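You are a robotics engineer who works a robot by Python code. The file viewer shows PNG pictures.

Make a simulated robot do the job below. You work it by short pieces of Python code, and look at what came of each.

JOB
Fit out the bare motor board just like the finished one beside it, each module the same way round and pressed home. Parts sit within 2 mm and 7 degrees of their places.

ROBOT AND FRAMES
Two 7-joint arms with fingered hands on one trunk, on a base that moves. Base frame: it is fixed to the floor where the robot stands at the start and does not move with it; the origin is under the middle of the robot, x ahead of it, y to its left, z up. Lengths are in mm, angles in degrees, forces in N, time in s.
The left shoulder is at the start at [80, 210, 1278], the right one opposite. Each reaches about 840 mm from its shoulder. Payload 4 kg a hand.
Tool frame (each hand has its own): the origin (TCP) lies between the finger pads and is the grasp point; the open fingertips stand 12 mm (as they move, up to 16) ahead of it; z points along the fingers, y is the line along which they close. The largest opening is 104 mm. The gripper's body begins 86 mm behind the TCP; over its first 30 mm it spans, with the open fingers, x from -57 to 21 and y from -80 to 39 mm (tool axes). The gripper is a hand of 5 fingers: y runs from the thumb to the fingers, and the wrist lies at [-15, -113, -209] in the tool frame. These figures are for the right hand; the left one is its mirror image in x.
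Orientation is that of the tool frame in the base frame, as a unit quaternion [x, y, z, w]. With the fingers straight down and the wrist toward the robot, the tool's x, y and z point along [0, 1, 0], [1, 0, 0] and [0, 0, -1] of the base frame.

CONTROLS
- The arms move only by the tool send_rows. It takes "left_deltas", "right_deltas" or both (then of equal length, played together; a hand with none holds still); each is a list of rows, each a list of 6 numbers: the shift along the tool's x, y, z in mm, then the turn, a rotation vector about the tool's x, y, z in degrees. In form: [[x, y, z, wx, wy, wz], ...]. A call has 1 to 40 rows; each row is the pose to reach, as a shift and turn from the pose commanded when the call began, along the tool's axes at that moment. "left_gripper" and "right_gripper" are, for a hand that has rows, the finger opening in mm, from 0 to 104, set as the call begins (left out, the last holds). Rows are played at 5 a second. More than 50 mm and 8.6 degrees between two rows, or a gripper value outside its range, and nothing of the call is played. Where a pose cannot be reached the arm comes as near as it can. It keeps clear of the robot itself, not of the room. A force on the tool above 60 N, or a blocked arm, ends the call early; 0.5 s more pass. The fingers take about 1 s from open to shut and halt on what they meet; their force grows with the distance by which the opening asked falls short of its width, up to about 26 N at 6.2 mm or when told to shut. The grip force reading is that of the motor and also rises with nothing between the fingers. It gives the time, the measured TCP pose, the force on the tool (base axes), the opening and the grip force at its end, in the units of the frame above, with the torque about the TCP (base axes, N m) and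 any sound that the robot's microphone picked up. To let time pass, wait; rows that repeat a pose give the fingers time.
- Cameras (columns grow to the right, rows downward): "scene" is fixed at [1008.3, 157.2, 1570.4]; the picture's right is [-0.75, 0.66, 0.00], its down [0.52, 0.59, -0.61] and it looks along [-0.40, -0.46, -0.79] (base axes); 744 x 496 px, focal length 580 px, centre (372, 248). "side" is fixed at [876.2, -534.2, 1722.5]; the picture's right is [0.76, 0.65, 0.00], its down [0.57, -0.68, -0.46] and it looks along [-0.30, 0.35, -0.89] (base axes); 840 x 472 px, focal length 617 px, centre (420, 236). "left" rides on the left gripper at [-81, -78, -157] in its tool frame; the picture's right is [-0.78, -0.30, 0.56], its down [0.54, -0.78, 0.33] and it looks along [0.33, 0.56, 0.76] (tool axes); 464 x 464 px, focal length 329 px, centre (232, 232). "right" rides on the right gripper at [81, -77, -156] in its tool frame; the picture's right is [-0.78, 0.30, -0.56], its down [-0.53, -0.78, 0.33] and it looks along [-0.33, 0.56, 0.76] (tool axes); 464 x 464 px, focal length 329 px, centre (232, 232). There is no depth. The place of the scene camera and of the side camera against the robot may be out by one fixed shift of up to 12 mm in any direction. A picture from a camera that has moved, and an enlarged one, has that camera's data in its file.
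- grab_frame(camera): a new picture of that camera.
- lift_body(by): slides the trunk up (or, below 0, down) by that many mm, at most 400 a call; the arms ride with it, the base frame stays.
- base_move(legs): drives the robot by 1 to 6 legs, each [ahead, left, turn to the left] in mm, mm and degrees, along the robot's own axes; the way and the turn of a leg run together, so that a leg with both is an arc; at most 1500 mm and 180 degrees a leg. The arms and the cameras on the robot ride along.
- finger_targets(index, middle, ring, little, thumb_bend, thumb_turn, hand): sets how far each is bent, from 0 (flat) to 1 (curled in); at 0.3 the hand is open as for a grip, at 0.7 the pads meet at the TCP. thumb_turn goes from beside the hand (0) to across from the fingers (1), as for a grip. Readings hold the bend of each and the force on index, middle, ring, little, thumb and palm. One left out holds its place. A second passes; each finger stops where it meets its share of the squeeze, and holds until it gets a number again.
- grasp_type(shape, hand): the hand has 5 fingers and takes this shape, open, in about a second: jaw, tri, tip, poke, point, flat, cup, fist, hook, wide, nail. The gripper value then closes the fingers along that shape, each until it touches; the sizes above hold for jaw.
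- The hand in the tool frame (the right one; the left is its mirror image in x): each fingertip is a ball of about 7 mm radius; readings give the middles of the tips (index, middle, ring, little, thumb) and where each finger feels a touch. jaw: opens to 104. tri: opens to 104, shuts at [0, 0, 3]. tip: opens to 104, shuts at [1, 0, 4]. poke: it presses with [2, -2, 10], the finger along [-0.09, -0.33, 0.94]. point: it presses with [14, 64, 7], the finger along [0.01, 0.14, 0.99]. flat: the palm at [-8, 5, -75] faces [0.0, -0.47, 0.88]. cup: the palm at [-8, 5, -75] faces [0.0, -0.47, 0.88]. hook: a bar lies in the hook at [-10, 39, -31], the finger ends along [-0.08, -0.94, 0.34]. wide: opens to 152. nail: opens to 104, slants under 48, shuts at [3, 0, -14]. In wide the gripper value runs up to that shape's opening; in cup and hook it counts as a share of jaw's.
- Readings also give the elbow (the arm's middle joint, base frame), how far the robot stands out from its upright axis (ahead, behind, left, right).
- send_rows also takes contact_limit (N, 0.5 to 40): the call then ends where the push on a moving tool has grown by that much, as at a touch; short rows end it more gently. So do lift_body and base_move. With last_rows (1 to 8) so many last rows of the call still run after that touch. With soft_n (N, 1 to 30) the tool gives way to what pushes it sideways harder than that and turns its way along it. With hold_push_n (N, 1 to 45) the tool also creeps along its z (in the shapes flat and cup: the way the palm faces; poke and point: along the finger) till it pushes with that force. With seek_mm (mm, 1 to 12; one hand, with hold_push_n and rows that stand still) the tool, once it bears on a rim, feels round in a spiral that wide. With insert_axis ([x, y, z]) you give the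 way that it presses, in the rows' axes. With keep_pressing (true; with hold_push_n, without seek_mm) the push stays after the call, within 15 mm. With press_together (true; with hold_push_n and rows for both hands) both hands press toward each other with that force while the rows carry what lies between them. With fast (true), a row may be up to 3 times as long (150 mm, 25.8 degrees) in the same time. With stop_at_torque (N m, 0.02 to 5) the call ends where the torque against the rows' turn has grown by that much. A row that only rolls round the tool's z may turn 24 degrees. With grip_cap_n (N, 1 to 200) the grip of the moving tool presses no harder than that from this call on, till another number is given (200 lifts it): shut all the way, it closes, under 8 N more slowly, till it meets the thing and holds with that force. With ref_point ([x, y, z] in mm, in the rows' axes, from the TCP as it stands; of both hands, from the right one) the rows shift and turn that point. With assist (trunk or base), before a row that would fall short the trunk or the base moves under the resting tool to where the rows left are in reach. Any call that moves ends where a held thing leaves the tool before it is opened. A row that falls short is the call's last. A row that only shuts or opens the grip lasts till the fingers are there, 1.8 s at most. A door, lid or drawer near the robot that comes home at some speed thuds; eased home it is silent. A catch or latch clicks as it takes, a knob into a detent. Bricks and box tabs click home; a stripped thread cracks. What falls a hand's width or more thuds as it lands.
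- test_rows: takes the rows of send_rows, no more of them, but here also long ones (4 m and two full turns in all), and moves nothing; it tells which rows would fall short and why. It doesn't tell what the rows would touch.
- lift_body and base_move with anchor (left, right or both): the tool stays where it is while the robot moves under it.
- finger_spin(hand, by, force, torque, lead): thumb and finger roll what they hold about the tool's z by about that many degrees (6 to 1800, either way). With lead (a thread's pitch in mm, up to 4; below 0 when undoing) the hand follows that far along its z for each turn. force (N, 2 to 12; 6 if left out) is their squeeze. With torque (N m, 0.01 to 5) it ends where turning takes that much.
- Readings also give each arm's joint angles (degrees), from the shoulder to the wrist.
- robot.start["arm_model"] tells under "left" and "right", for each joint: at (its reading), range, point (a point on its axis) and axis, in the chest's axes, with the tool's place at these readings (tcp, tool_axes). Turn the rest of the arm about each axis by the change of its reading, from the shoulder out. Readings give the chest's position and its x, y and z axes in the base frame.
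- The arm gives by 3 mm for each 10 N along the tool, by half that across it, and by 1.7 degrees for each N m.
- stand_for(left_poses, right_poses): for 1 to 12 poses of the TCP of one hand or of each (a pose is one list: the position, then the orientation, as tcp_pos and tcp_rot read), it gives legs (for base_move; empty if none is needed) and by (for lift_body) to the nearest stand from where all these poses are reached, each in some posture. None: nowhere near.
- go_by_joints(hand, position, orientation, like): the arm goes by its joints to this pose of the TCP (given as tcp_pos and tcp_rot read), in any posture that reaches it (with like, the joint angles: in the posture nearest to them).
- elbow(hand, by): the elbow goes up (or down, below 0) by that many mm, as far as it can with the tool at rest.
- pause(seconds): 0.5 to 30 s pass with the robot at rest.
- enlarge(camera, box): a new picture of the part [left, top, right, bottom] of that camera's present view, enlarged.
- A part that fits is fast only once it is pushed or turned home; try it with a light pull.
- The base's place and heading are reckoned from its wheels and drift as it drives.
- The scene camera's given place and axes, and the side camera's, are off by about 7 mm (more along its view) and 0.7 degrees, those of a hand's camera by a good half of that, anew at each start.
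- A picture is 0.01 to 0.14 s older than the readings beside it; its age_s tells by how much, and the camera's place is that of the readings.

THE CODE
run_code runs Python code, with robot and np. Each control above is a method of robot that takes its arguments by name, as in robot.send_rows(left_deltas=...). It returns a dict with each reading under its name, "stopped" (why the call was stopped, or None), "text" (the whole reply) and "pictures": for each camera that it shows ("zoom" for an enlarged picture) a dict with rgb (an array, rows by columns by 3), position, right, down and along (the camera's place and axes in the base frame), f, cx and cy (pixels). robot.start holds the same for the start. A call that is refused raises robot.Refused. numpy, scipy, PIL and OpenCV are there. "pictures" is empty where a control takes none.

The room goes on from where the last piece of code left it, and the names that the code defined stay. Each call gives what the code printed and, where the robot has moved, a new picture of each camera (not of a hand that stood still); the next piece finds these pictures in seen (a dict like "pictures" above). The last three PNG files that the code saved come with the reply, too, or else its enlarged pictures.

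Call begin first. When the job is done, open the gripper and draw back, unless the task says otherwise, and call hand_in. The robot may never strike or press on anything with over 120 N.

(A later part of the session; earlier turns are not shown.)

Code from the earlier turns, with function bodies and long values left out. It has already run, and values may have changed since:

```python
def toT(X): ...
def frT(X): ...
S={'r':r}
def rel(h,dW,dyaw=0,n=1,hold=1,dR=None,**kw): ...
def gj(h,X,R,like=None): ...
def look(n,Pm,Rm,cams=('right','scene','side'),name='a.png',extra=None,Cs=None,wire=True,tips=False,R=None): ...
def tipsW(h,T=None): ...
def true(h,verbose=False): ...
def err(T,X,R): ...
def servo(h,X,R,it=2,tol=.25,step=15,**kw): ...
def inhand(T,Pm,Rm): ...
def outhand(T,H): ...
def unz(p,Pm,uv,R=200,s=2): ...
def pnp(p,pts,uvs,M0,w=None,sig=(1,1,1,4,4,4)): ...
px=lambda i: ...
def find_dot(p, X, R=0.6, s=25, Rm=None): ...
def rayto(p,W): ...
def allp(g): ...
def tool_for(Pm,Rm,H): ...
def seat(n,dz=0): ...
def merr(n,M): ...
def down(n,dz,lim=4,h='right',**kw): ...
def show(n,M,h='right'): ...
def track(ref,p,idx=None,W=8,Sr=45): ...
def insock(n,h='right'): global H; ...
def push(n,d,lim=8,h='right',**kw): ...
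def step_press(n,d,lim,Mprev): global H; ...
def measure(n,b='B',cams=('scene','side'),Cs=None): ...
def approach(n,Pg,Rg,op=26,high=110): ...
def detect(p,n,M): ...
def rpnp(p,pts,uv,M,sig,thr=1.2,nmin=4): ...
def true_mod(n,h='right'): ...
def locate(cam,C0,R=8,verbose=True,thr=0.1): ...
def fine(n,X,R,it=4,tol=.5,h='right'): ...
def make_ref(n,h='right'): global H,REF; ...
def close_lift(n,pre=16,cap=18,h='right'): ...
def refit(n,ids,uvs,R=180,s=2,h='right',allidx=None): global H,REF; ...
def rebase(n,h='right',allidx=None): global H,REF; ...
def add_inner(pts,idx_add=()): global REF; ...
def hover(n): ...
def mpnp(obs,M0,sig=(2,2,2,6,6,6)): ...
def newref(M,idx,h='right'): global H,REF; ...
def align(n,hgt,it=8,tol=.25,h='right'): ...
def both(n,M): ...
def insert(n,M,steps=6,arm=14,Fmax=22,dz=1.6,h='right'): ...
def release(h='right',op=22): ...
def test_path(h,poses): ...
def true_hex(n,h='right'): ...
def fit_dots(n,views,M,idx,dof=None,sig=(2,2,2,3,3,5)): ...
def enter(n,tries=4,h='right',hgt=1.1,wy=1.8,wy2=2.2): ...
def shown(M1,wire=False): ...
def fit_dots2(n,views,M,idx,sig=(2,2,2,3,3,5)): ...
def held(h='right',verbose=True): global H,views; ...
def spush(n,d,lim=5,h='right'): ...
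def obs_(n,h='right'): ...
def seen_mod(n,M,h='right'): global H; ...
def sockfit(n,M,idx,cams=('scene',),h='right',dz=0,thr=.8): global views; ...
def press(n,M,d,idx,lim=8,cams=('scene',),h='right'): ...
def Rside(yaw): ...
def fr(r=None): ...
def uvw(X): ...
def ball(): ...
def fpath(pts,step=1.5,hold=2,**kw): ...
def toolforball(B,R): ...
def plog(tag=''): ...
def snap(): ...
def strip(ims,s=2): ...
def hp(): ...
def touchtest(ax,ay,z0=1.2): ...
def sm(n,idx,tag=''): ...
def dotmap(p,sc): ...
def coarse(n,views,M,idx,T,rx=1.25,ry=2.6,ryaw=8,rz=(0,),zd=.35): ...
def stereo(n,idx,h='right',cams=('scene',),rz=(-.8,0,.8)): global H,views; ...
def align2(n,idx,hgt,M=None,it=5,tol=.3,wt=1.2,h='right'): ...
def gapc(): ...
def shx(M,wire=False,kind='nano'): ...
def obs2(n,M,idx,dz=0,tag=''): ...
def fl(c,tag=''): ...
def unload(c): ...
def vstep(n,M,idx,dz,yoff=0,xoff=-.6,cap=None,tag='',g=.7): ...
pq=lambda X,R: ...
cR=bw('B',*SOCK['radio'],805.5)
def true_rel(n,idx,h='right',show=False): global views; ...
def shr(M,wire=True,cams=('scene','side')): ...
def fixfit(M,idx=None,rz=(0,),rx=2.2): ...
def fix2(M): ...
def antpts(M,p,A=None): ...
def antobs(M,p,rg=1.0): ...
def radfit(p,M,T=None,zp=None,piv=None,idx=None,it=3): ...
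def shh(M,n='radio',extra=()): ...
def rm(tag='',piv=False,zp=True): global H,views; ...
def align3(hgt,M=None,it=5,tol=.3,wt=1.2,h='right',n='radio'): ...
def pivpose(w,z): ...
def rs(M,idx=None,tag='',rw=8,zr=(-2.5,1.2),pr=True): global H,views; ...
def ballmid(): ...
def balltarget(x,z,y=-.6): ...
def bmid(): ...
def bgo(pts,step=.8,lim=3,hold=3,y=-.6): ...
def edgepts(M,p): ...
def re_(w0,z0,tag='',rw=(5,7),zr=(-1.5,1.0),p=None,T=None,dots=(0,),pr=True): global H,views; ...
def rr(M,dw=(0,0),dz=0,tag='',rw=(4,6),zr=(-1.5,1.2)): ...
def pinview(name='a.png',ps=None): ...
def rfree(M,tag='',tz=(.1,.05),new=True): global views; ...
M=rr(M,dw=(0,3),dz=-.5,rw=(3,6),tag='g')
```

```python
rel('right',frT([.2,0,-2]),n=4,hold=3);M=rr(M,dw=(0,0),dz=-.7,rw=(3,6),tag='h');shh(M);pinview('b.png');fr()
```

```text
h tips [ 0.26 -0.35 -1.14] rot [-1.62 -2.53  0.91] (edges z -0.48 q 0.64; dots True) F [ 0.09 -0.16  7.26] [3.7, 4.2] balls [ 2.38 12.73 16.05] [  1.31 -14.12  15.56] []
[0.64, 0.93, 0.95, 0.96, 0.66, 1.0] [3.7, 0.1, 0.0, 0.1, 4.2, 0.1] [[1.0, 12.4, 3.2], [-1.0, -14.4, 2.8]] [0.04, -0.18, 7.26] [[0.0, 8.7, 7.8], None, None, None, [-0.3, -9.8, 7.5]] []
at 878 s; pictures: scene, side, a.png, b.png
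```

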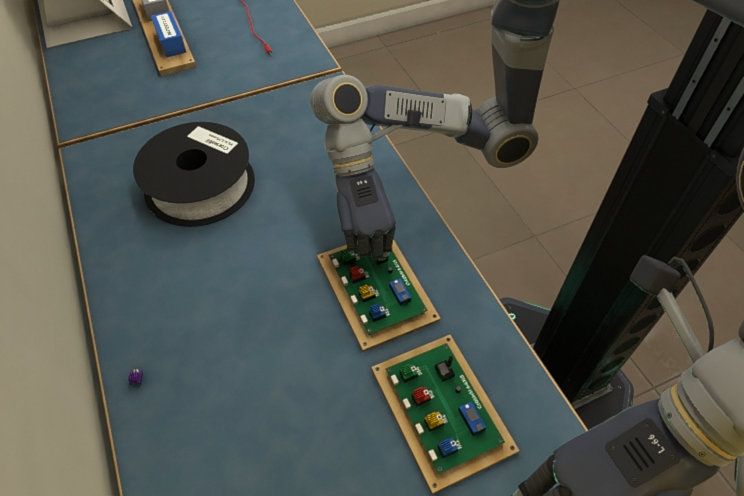

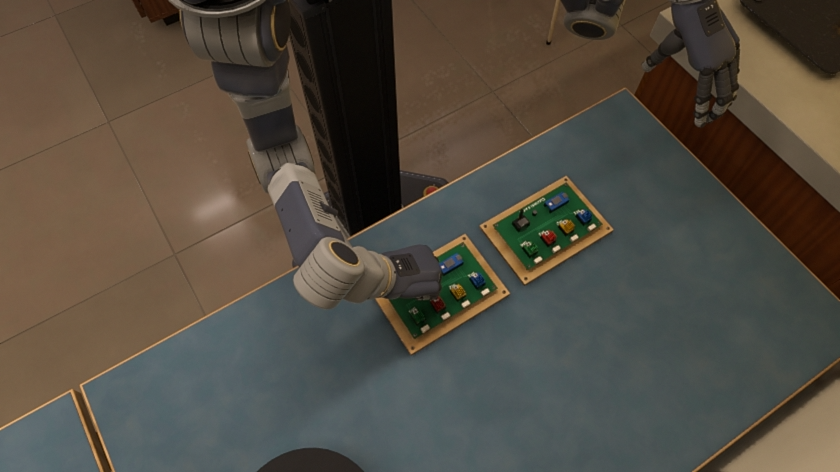

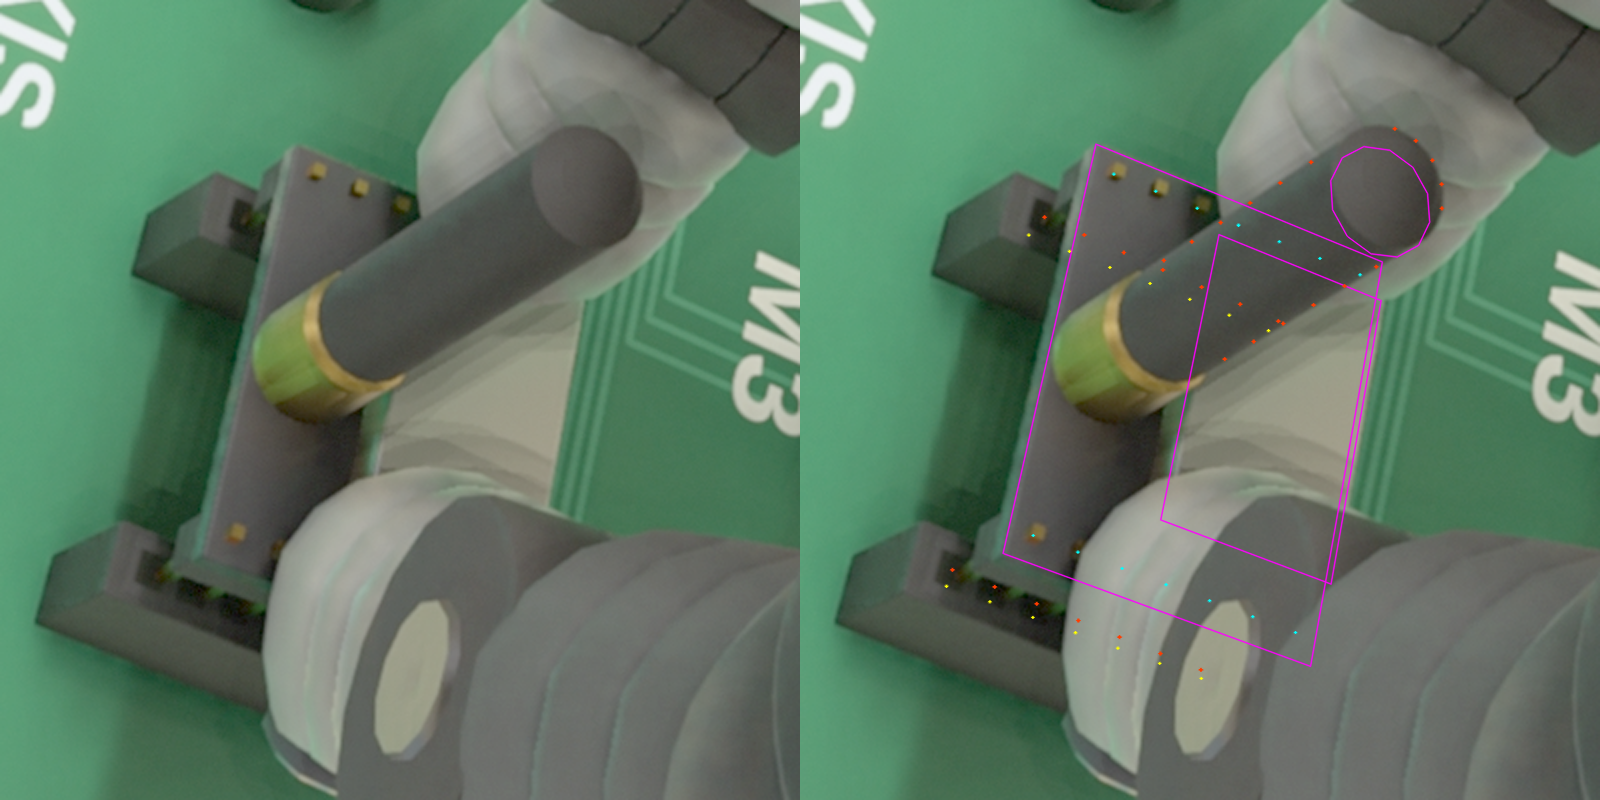

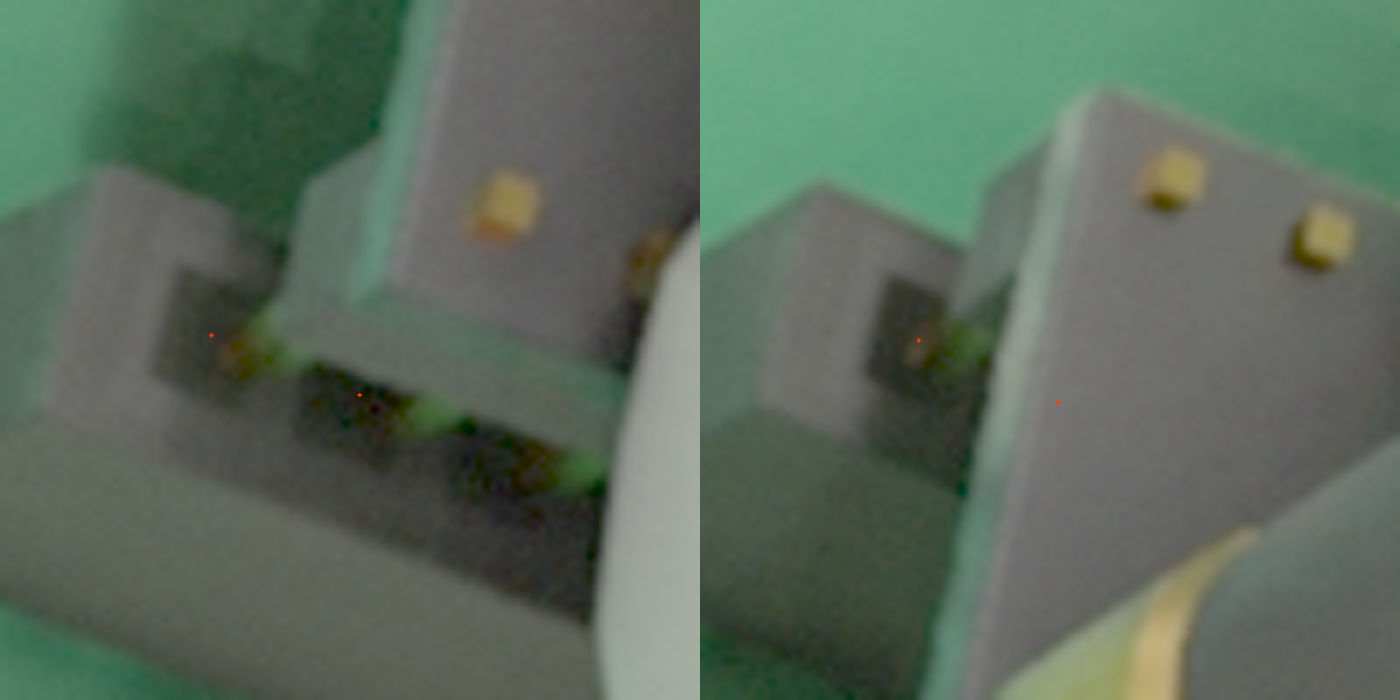

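```python
rel('right',frT([.5,0,-2]),n=4,hold=3);M=rr(M,dw=(0,1),dz=-.7,rw=(3,6),tag='i');shh(M);pinview('b.png');fr()
```

```text
i tips [-0.02 -0.09 -0.92] rot [ 1.49  5.23 -0.49] (edges z -0.92 q 0.61; dots False) F [ 0.4  -0.44  8.63] [4.6, 5.2] balls [ 3.92 12.72 14.39] [  2.84 -14.13  13.89] []
[0.65, 0.93, 0.95, 0.96, 0.66, 1.0] [4.6, 0.0, 0.0, 0.0, 5.2, 0.1] [[1.0, 12.4, 3.2], [-1.0, -14.4, 2.8]] [0.25, -0.54, 8.63] [[1.2, 10.2, 7.7], None, None, None, [0.2, -10.2, 8.7]] []
at 879 s; pictures: scene, side, a.png, b.png
```

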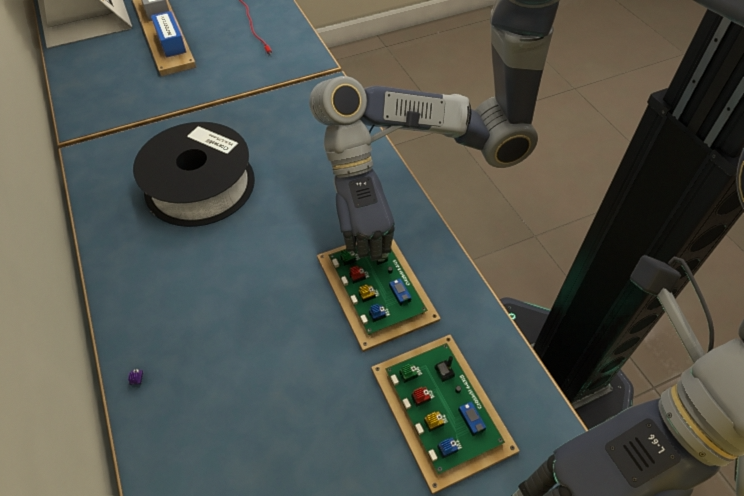

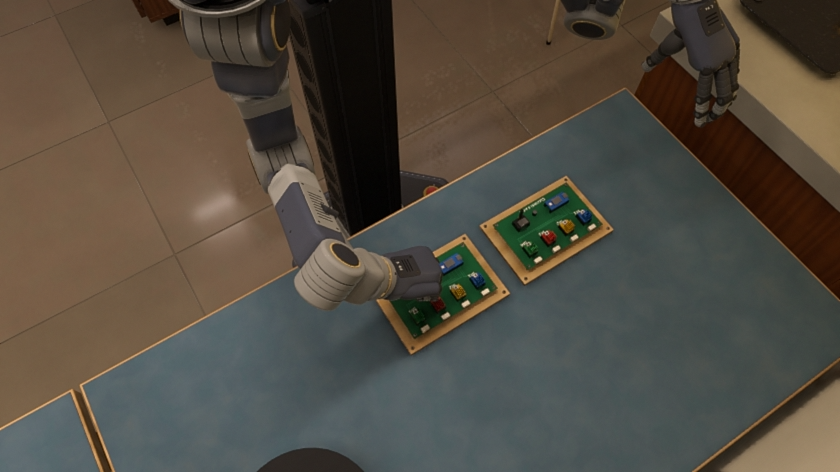

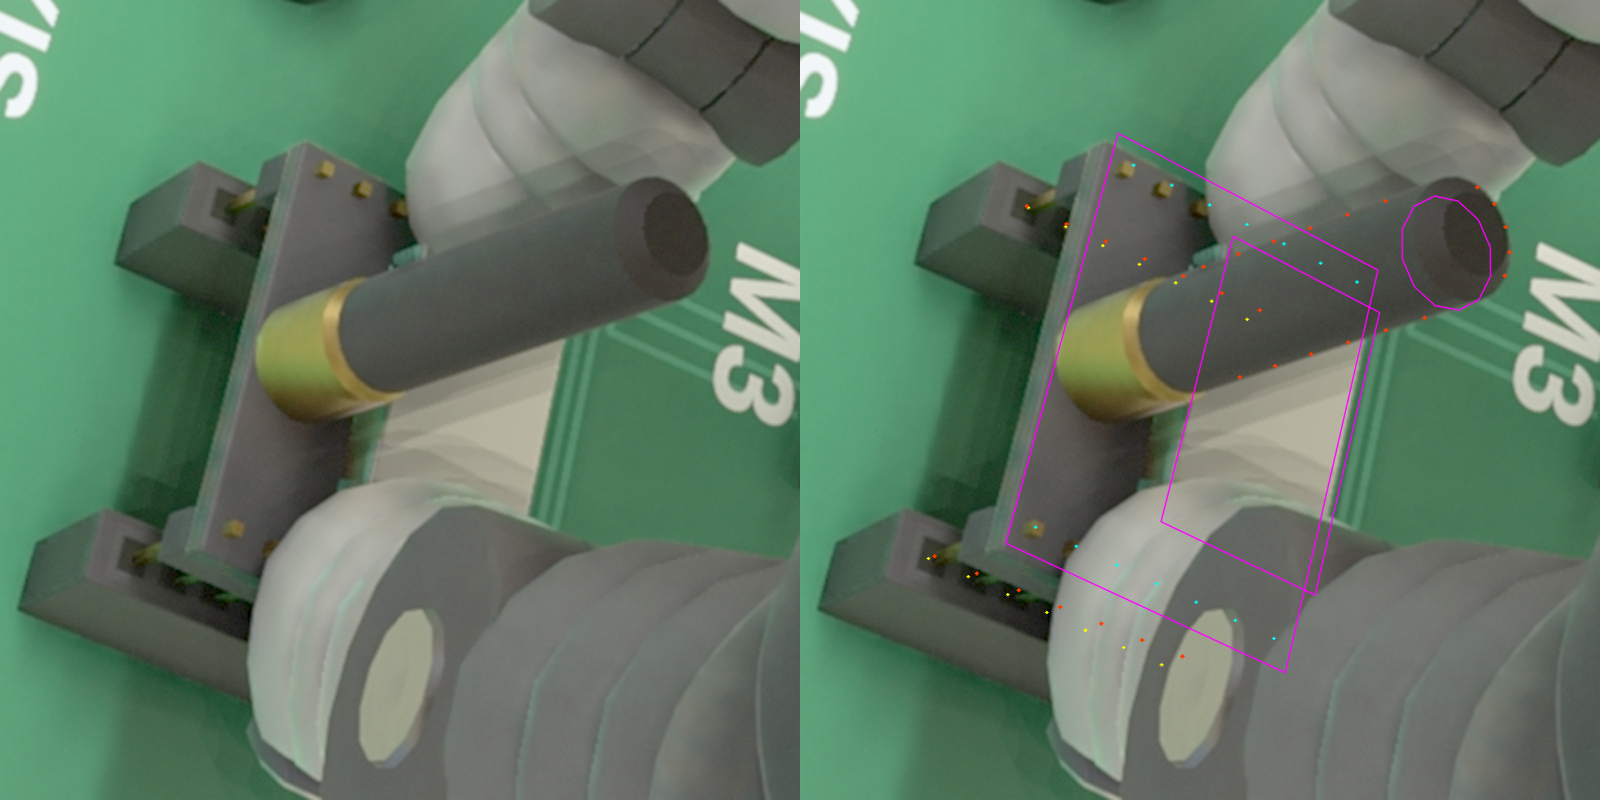

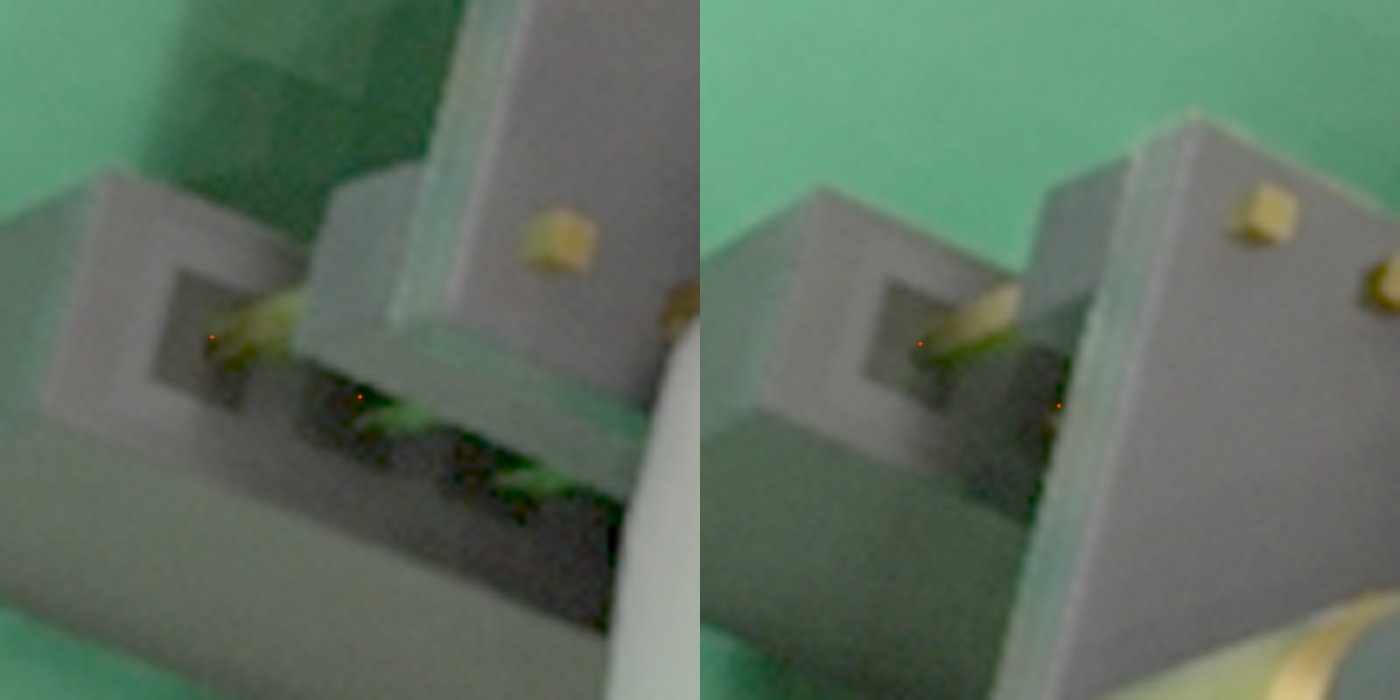

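```python
rel('right',frT([-1.6,0,0]),n=4,hold=3);M=rr(M,dw=(-1,-4),dz=-1.2,rw=(3,6),zr=(-2,1.2),tag='j');shh(M);pinview('b.png');fr()
```

```text
j tips [-0.06  0.08 -3.35] rot [0.   6.26 0.2 ] (edges z -2.79 q 0.78; dots True) F [2.54 0.32 9.19] [5.1, 4.6] balls [ 4.18 13.4  12.81] [  2.03 -14.57  13.49] []
[0.64, 0.93, 0.95, 0.96, 0.66, 1.0] [5.1, 0.0, 0.0, 0.0, 4.6, 0.1] [[0.0, 13.6, 4.4], [-1.0, -14.4, 2.8]] [2.52, -0.45, 9.19] [[-0.4, 10.6, 8.1], None, None, None, [-0.3, -10.8, 8.0]] []
at 881 s; pictures: scene, side, a.png, b.png
```

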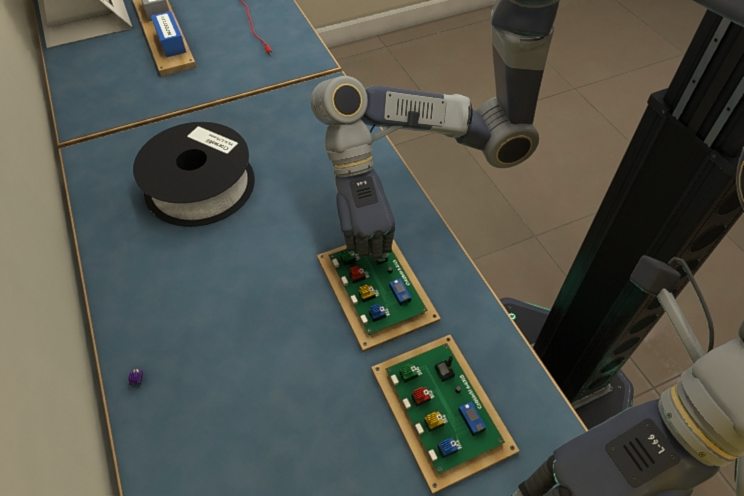

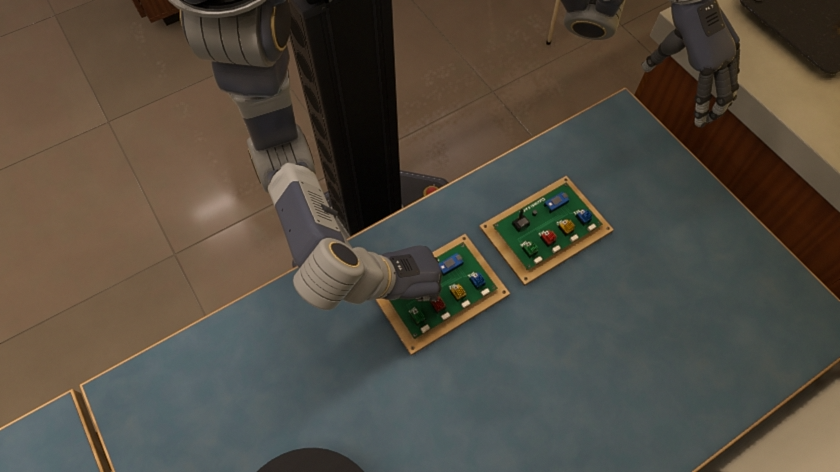

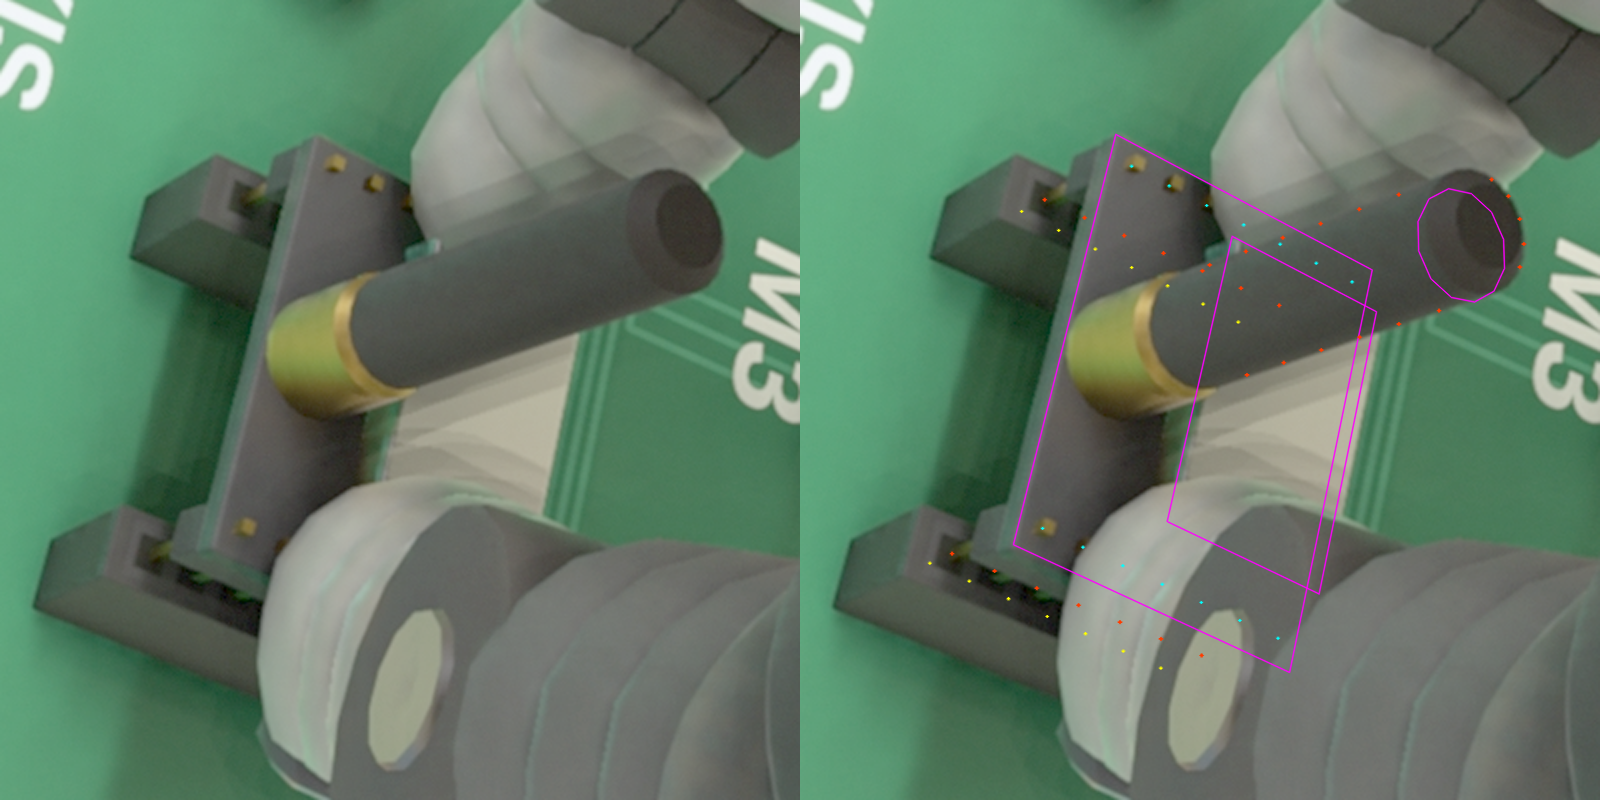

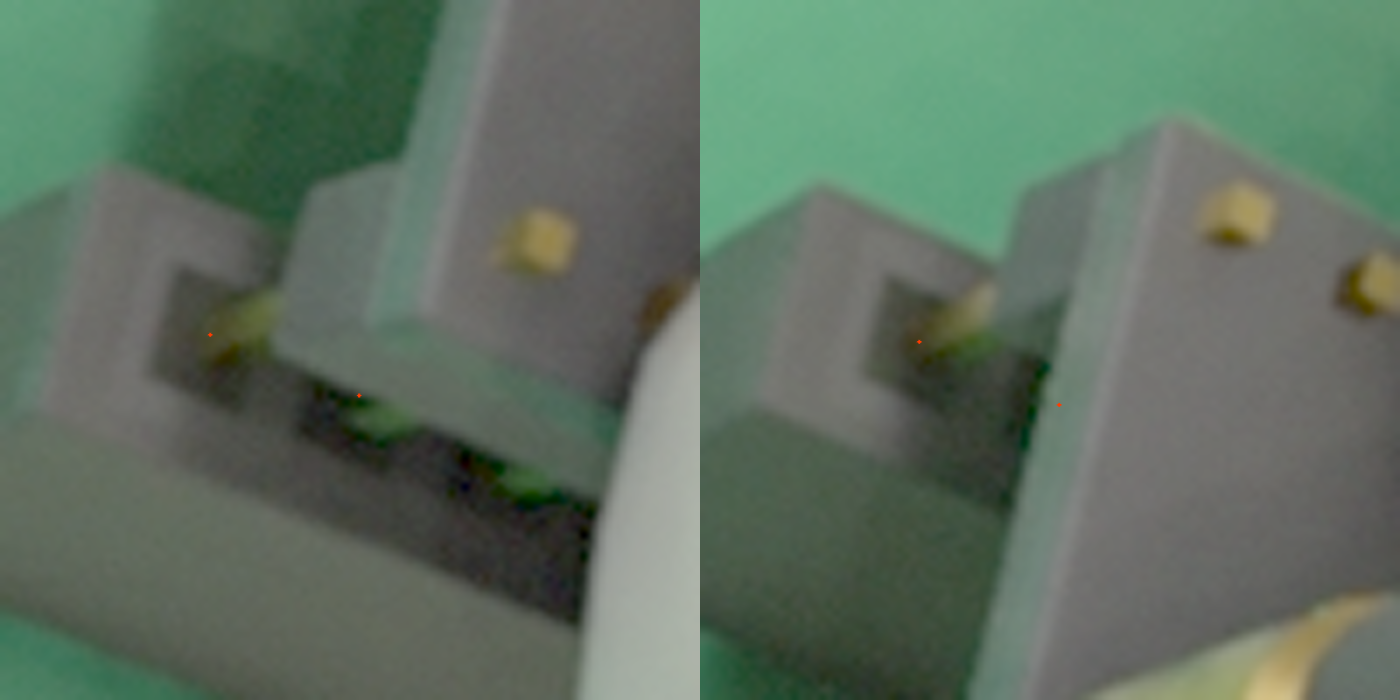

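```python
rel('right',frT([0,0,3]),n=4,hold=1);fl(cR,'up')
rel('right',frT([0.5,0,3]),n=4,hold=1);fl(cR,'up')
rel('right',frT([0,0,3]),n=3,hold=1);fl(cR,'up')
rel('right',frT([0,0,3]),n=3,hold=2);fl(cR,'up')
M=rr(M,dw=(0,0),dz=0,rw=(3,7),zr=(-1.5,2.5),tag='k');shh(M);fr()
```

```text
up F [ 0.52 -0.67  3.7 ] [2.8, 2.4] balls [ 3.59 13.46 13.47] [  1.44 -14.51  14.18] tcp [ 2.18 -0.2  17.45] [0.64, 0.66] 2.5
up F [ 0.75 -0.71 -0.2 ] [0.5, 0.6] balls [ 4.18 13.77 14.83] [  2.03 -14.2   15.56] tcp [ 2.78  0.12 18.82] [0.64, 0.67] 0.8
STOPPED: stopped in row 3 (right hand): the held thing left the tool; the commanded pose is now the measured one
up F [-0.13  0.07  1.  ] [0.3, 0.3] balls [ 2.62 11.85 16.22] [  1.24 -12.89  17.02] tcp [ 1.82  0.05 19.85] [0.65, 0.67] 0.5
up F [-0.38  0.44  0.45] [0.0, 0.1] balls [ 3.14 11.74 19.19] [  1.76 -13.    20.  ] tcp [ 2.34 -0.06 22.82] [0.65, 0.67] 0.0
k tips [-0.06  0.03 -3.28] rot [-0.02  2.31  0.08] (edges z -2.78 q 0.74; dots True) F [-0.38  0.44  0.45] [0.0, 0.1] balls [ 3.14 11.74 19.2 ] [  1.77 -13.    20.  ] []
[0.65, 0.93, 0.95, 0.96, 0.67, 1.0] [0.0, 0.1, 0.1, 0.0, 0.1, 0.0] [[0.4, 11.7, 4.0], [-1.0, -13.0, 2.4]] [-0.23, 0.53, 0.45] None []
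at 885 s; pictures: scene, right, side, a.png
```

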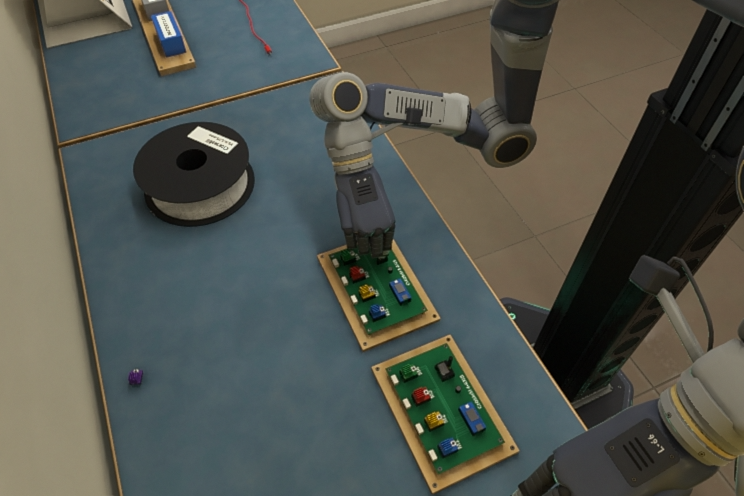

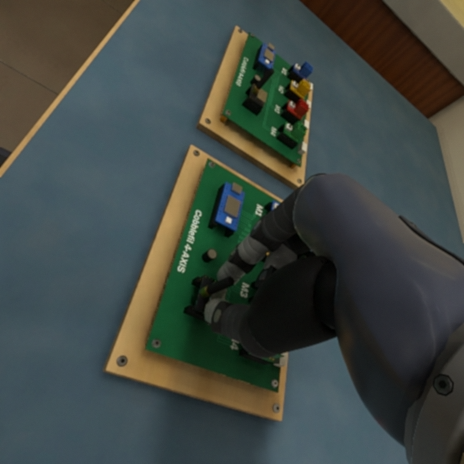

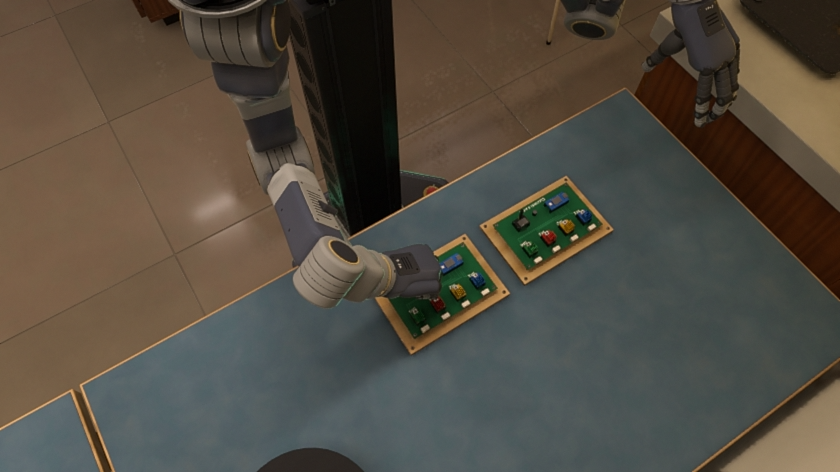

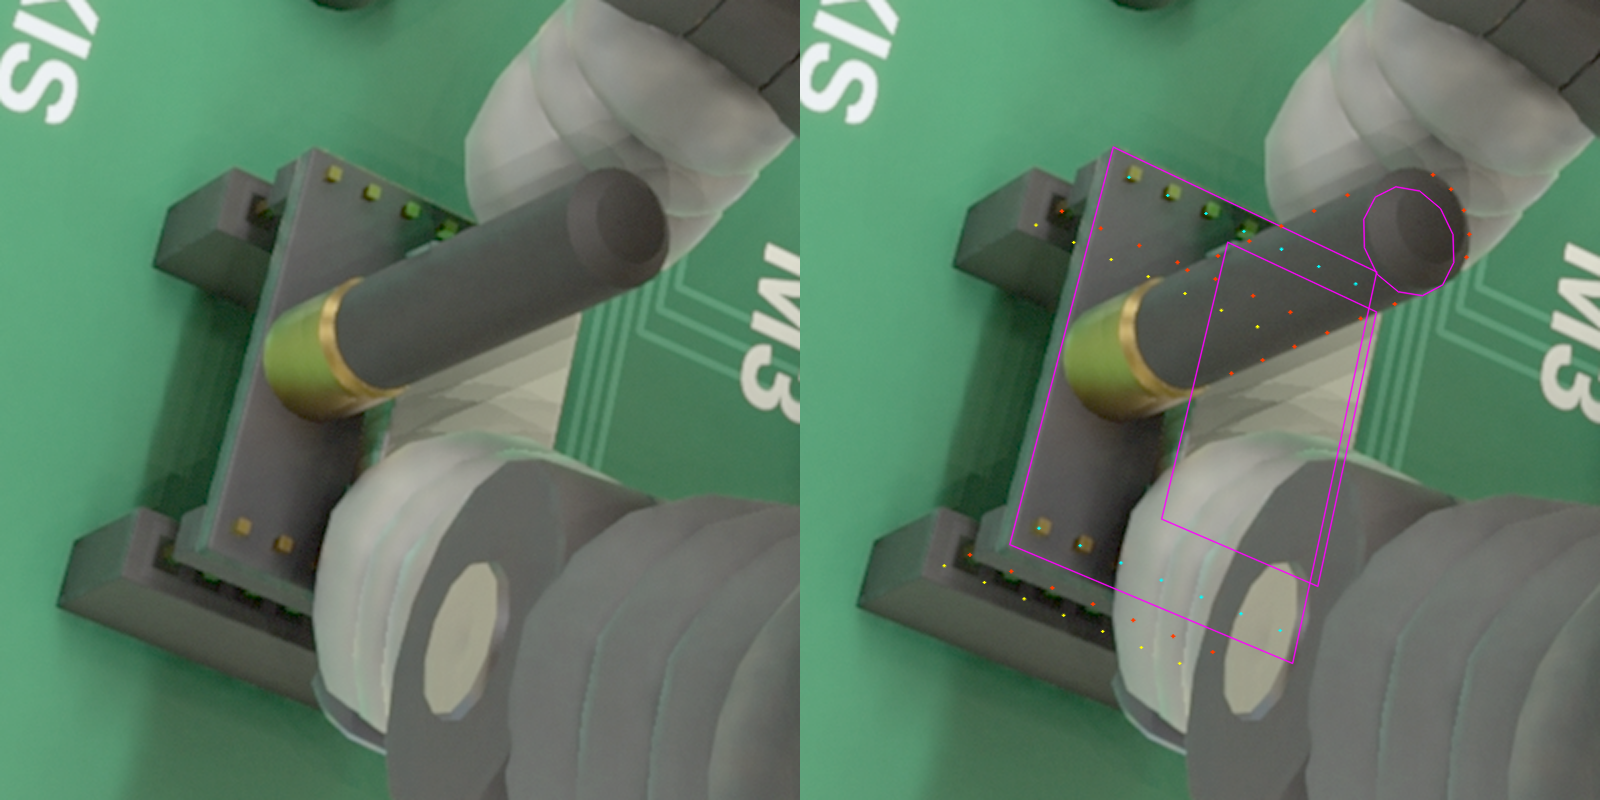

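```python
rel('right',frT([-1.5,0,0]),dyaw=3,n=3,hold=2);fl(cR,'centre')
rel('right',frT([0,0,-4]),n=5,hold=2,contact_limit=6);F,b=fl(cR,'dn')
rel('right',frT([0,0,-2]),n=3,hold=2);F,b=fl(cR,'dn')
M=rr(M,dw=(0,-1),dz=0,rw=(3,6),zr=(-1.5,1.5),tag='l');shh(M);fr()
```

```text
centre F [ 0.05 -0.27 -0.31] [0.1, 0.0] balls [ 0.9  11.62 19.42] [  0.7  -13.16  20.27] tcp [ 0.66 -0.2  23.07] [0.65, 0.67] 0.1
dn F [ 0.19 -0.13 -0.04] [0.1, 0.3] balls [ 0.72 11.96 16.4 ] [  0.5  -12.82  17.25] tcp [ 0.48  0.14 20.05] [0.65, 0.67] 0.3
dn F [0.29 0.15 3.15] [1.5, 2.0] balls [ 0.59 11.9  13.89] [  0.9  -12.84  15.63] tcp [ 0.88  0.12 18.43] [0.65, 0.67] 1.9
l tips [-0.25 -0.11 -2.91] rot [ 0.24  3.95 -0.24] (edges z -2.75 q 0.71; dots True) F [0.29 0.15 3.15] [1.5, 2.0] balls [ 0.59 11.9  13.89] [  0.91 -12.84  15.63] []
[0.65, 0.93, 0.95, 0.96, 0.67, 1.0] [1.5, 0.1, 0.0, 0.0, 2.0, 0.1] [[0.9, 11.6, 4.9], [-1.0, -13.0, 2.4]] [0.32, 0.06, 3.15] [[0.5, 8.3, 7.7], None, None, None, [0.5, -9.2, 7.6]] []
at 889 s; pictures: scene, right, side, a.png
```

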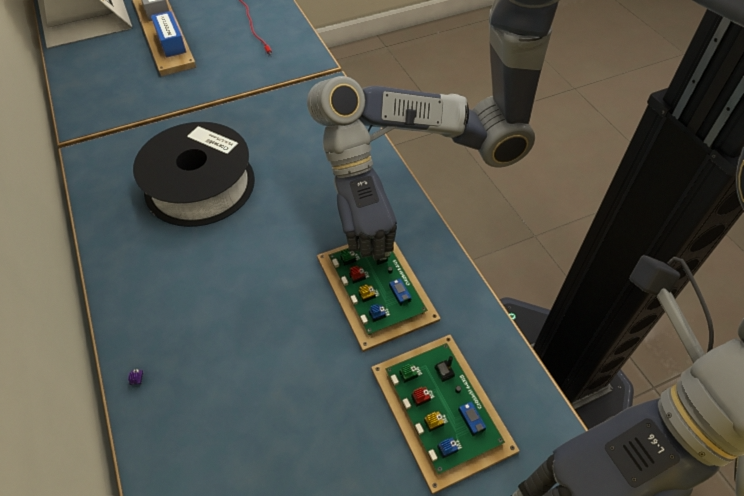

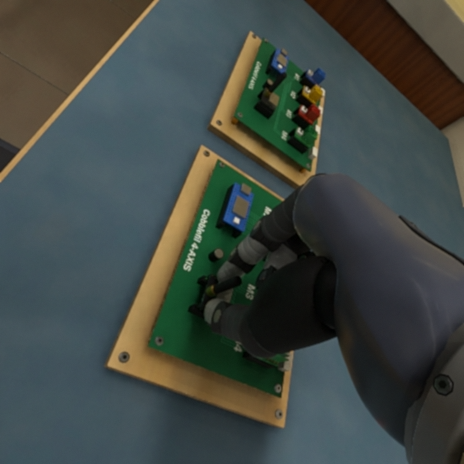

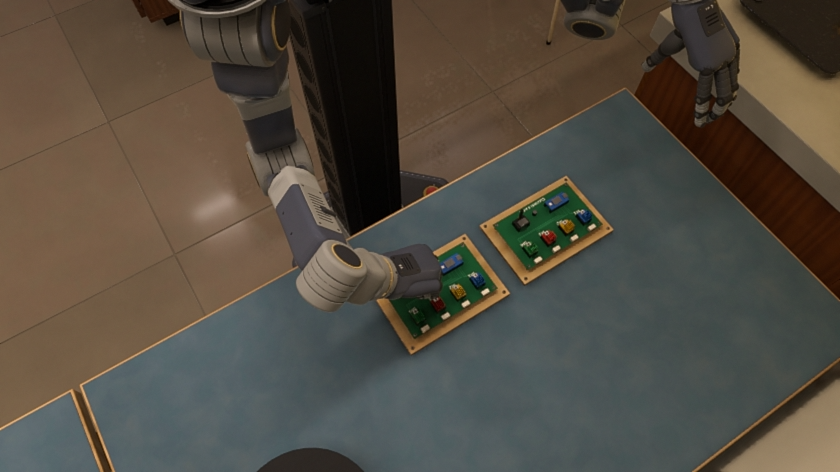

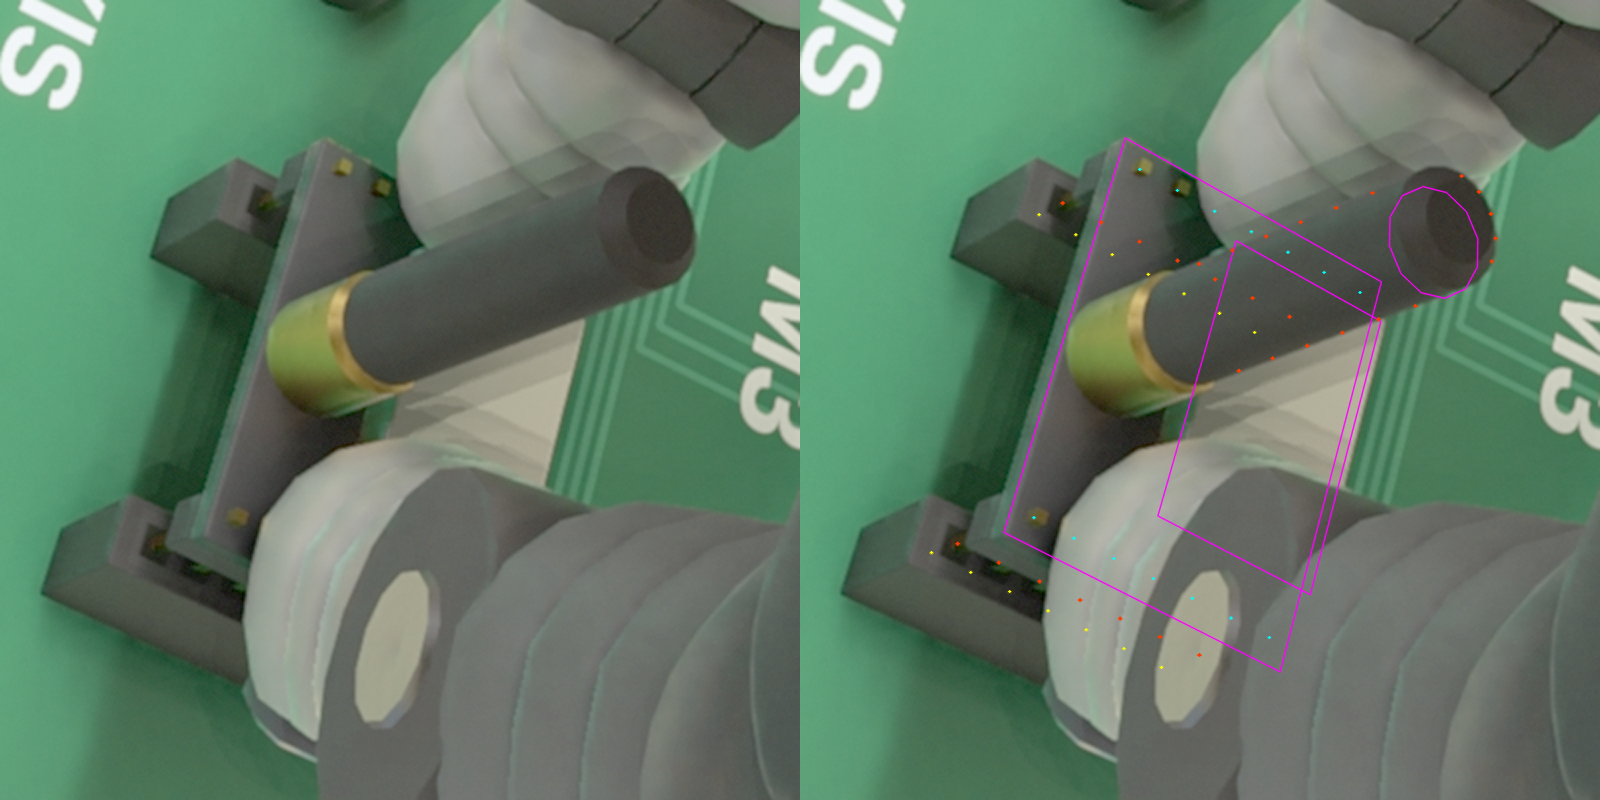

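```python
for k in range(4):
    rel('right',frT([-.3 if k==0 else 0,0,-2]),n=3,hold=2);F,b=fl(cR,'dn')
    snd=[l for l in S['r']['text'].split('\n') if 'sound' in l or 'click' in l]
    if snd: print(snd)
    if F[2]>10.5 or b[0][1]-b[1][1]>29 or snd: break
M=rr(M,dw=(0,-1),dz=-1.5,rw=(3,6),zr=(-2.5,1.5),tag='m');shh(M);fr()
```

```text
dn F [-0.14  0.04  8.23] [4.5, 3.8] balls [ 0.66 11.93 13.08] [  1.2  -12.81  14.79] tcp [ 1.05  0.15 17.6 ] [0.64, 0.66] 3.5
dn F [ 0.4  -0.18  9.64] [5.5, 5.4] balls [ 1.28 11.96 12.44] [  1.94 -13.66  13.12] tcp [ 1.67  0.18 16.96] [0.64, 0.66] 5.2
dn F [0.12 0.39 9.27] [5.4, 4.7] balls [ 0.41 11.97 10.1 ] [  1.08 -13.64  10.77] tcp [ 0.8   0.19 14.62] [0.64, 0.66] 5.1
dn F [-1.3  -0.5  12.47] [6.9, 6.7] balls [ 0.52 12.14  9.12] [  0.6  -13.55   9.99] tcp [ 0.92  0.35 13.63] [0.65, 0.66] 6.8
m tips [-0.06 -0.09 -6.01] rot [-0.04  0.24  0.16] (edges z -6.03 q 0.75; dots True) F [-1.3  -0.5  12.47] [6.9, 6.7] balls [ 0.52 12.14  9.12] [  0.6  -13.55   9.99] []
[0.65, 0.93, 0.95, 0.96, 0.66, 1.0] [6.9, 0.1, 0.0, 0.0, 6.7, 0.0] [[0.9, 11.6, 4.9], [-0.6, -14.0, 3.2]] [-1.39, -0.09, 12.47] [[0.2, 10.3, 8.9], None, None, None, [0.7, -10.8, 8.4]] []
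at 893 s; pictures: scene, right, side, a.png
```

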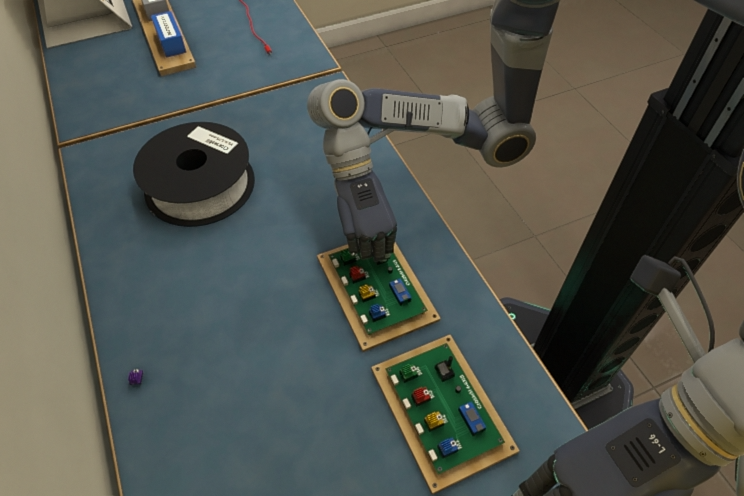

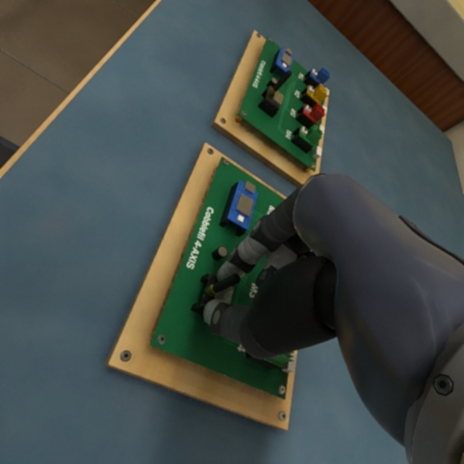

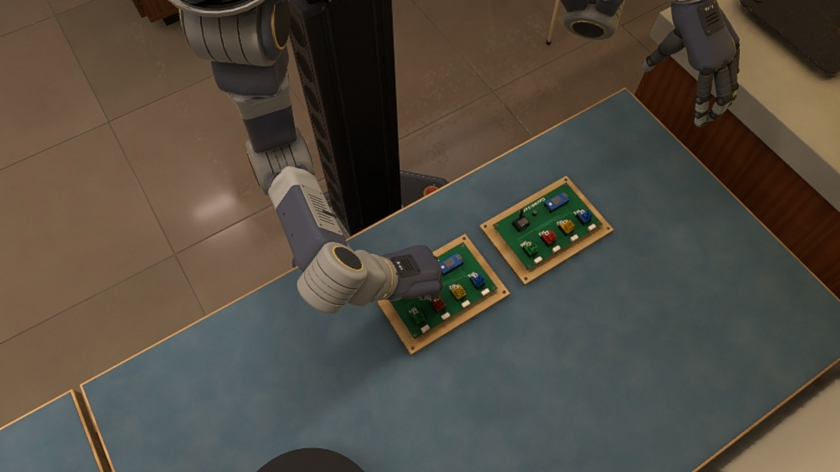

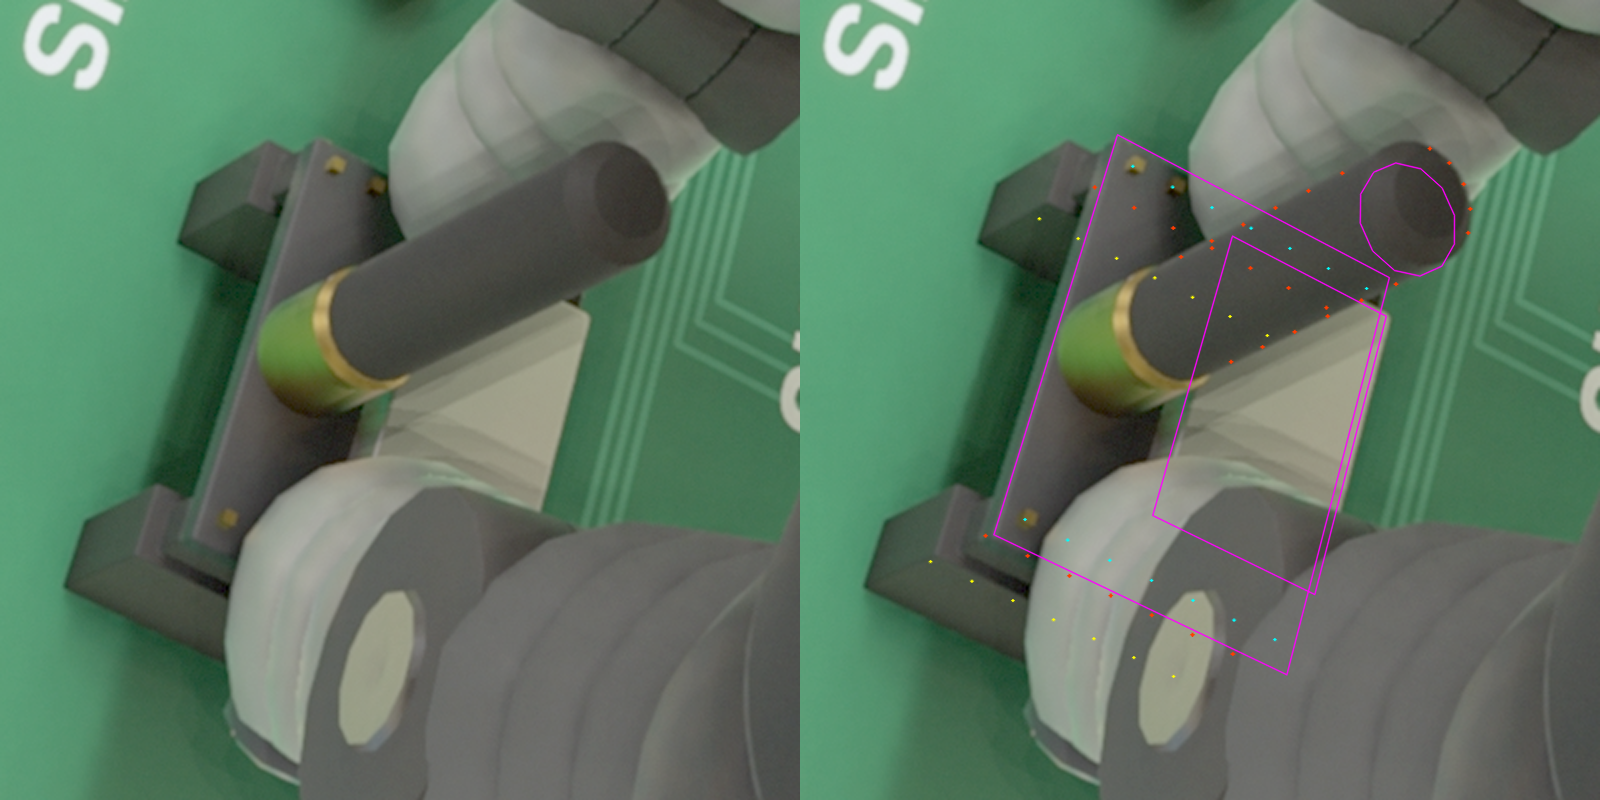

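```python
F=toT(S['r'].get('right_mean force',S['r']['right_force']))
for k in range(4):
    rel('right',frT([0,0,-1.5]),n=3,hold=2,right_gripper=0,grip_cap_n=float(max(2.5,.25*(F[2]+2))));F,b=fl(cR,'dn')
    snd=[l for l in S['r']['text'].split('\n') if 'sound' in l or 'click' in l]
    if snd: print(snd)
    if F[2]>16.5 or b[0][1]-b[1][1]>29 or b[0][1]-b[1][1]<21: break
M=rr(M,dw=(0,0),dz=-.3,rw=(2,2),zr=(-1.5,1.),tag='n');shh(M);fr()
```

```text
dn F [-0.07 -1.1  16.66] [9.1, 11.6] balls [ 0.52 10.75 10.22] [  0.36 -12.58   9.89] tcp [ 1.14  0.49 13.58] [0.66, 0.67] 3.7
n tips [-0.01 -0.15 -6.15] rot [-0.19 -0.13 -0.26] (edges z -6.12 q 0.75; dots True) F [-0.07 -1.1  16.66] [9.1, 11.6] balls [ 0.52 10.75 10.22] [  0.36 -12.58   9.89] []
[0.66, 0.97, 0.99, 1.0, 0.67, 1.0] [9.1, 0.0, 0.1, 0.1, 11.6, 0.0] [[1.1, 10.1, 3.7], [-0.1, -13.2, 3.3]] [-0.39, -1.03, 16.66] [[0.4, 10.0, 10.2], None, None, None, [0.5, -11.1, 7.7]] []
at 894 s; pictures: scene, right, side, a.png
```

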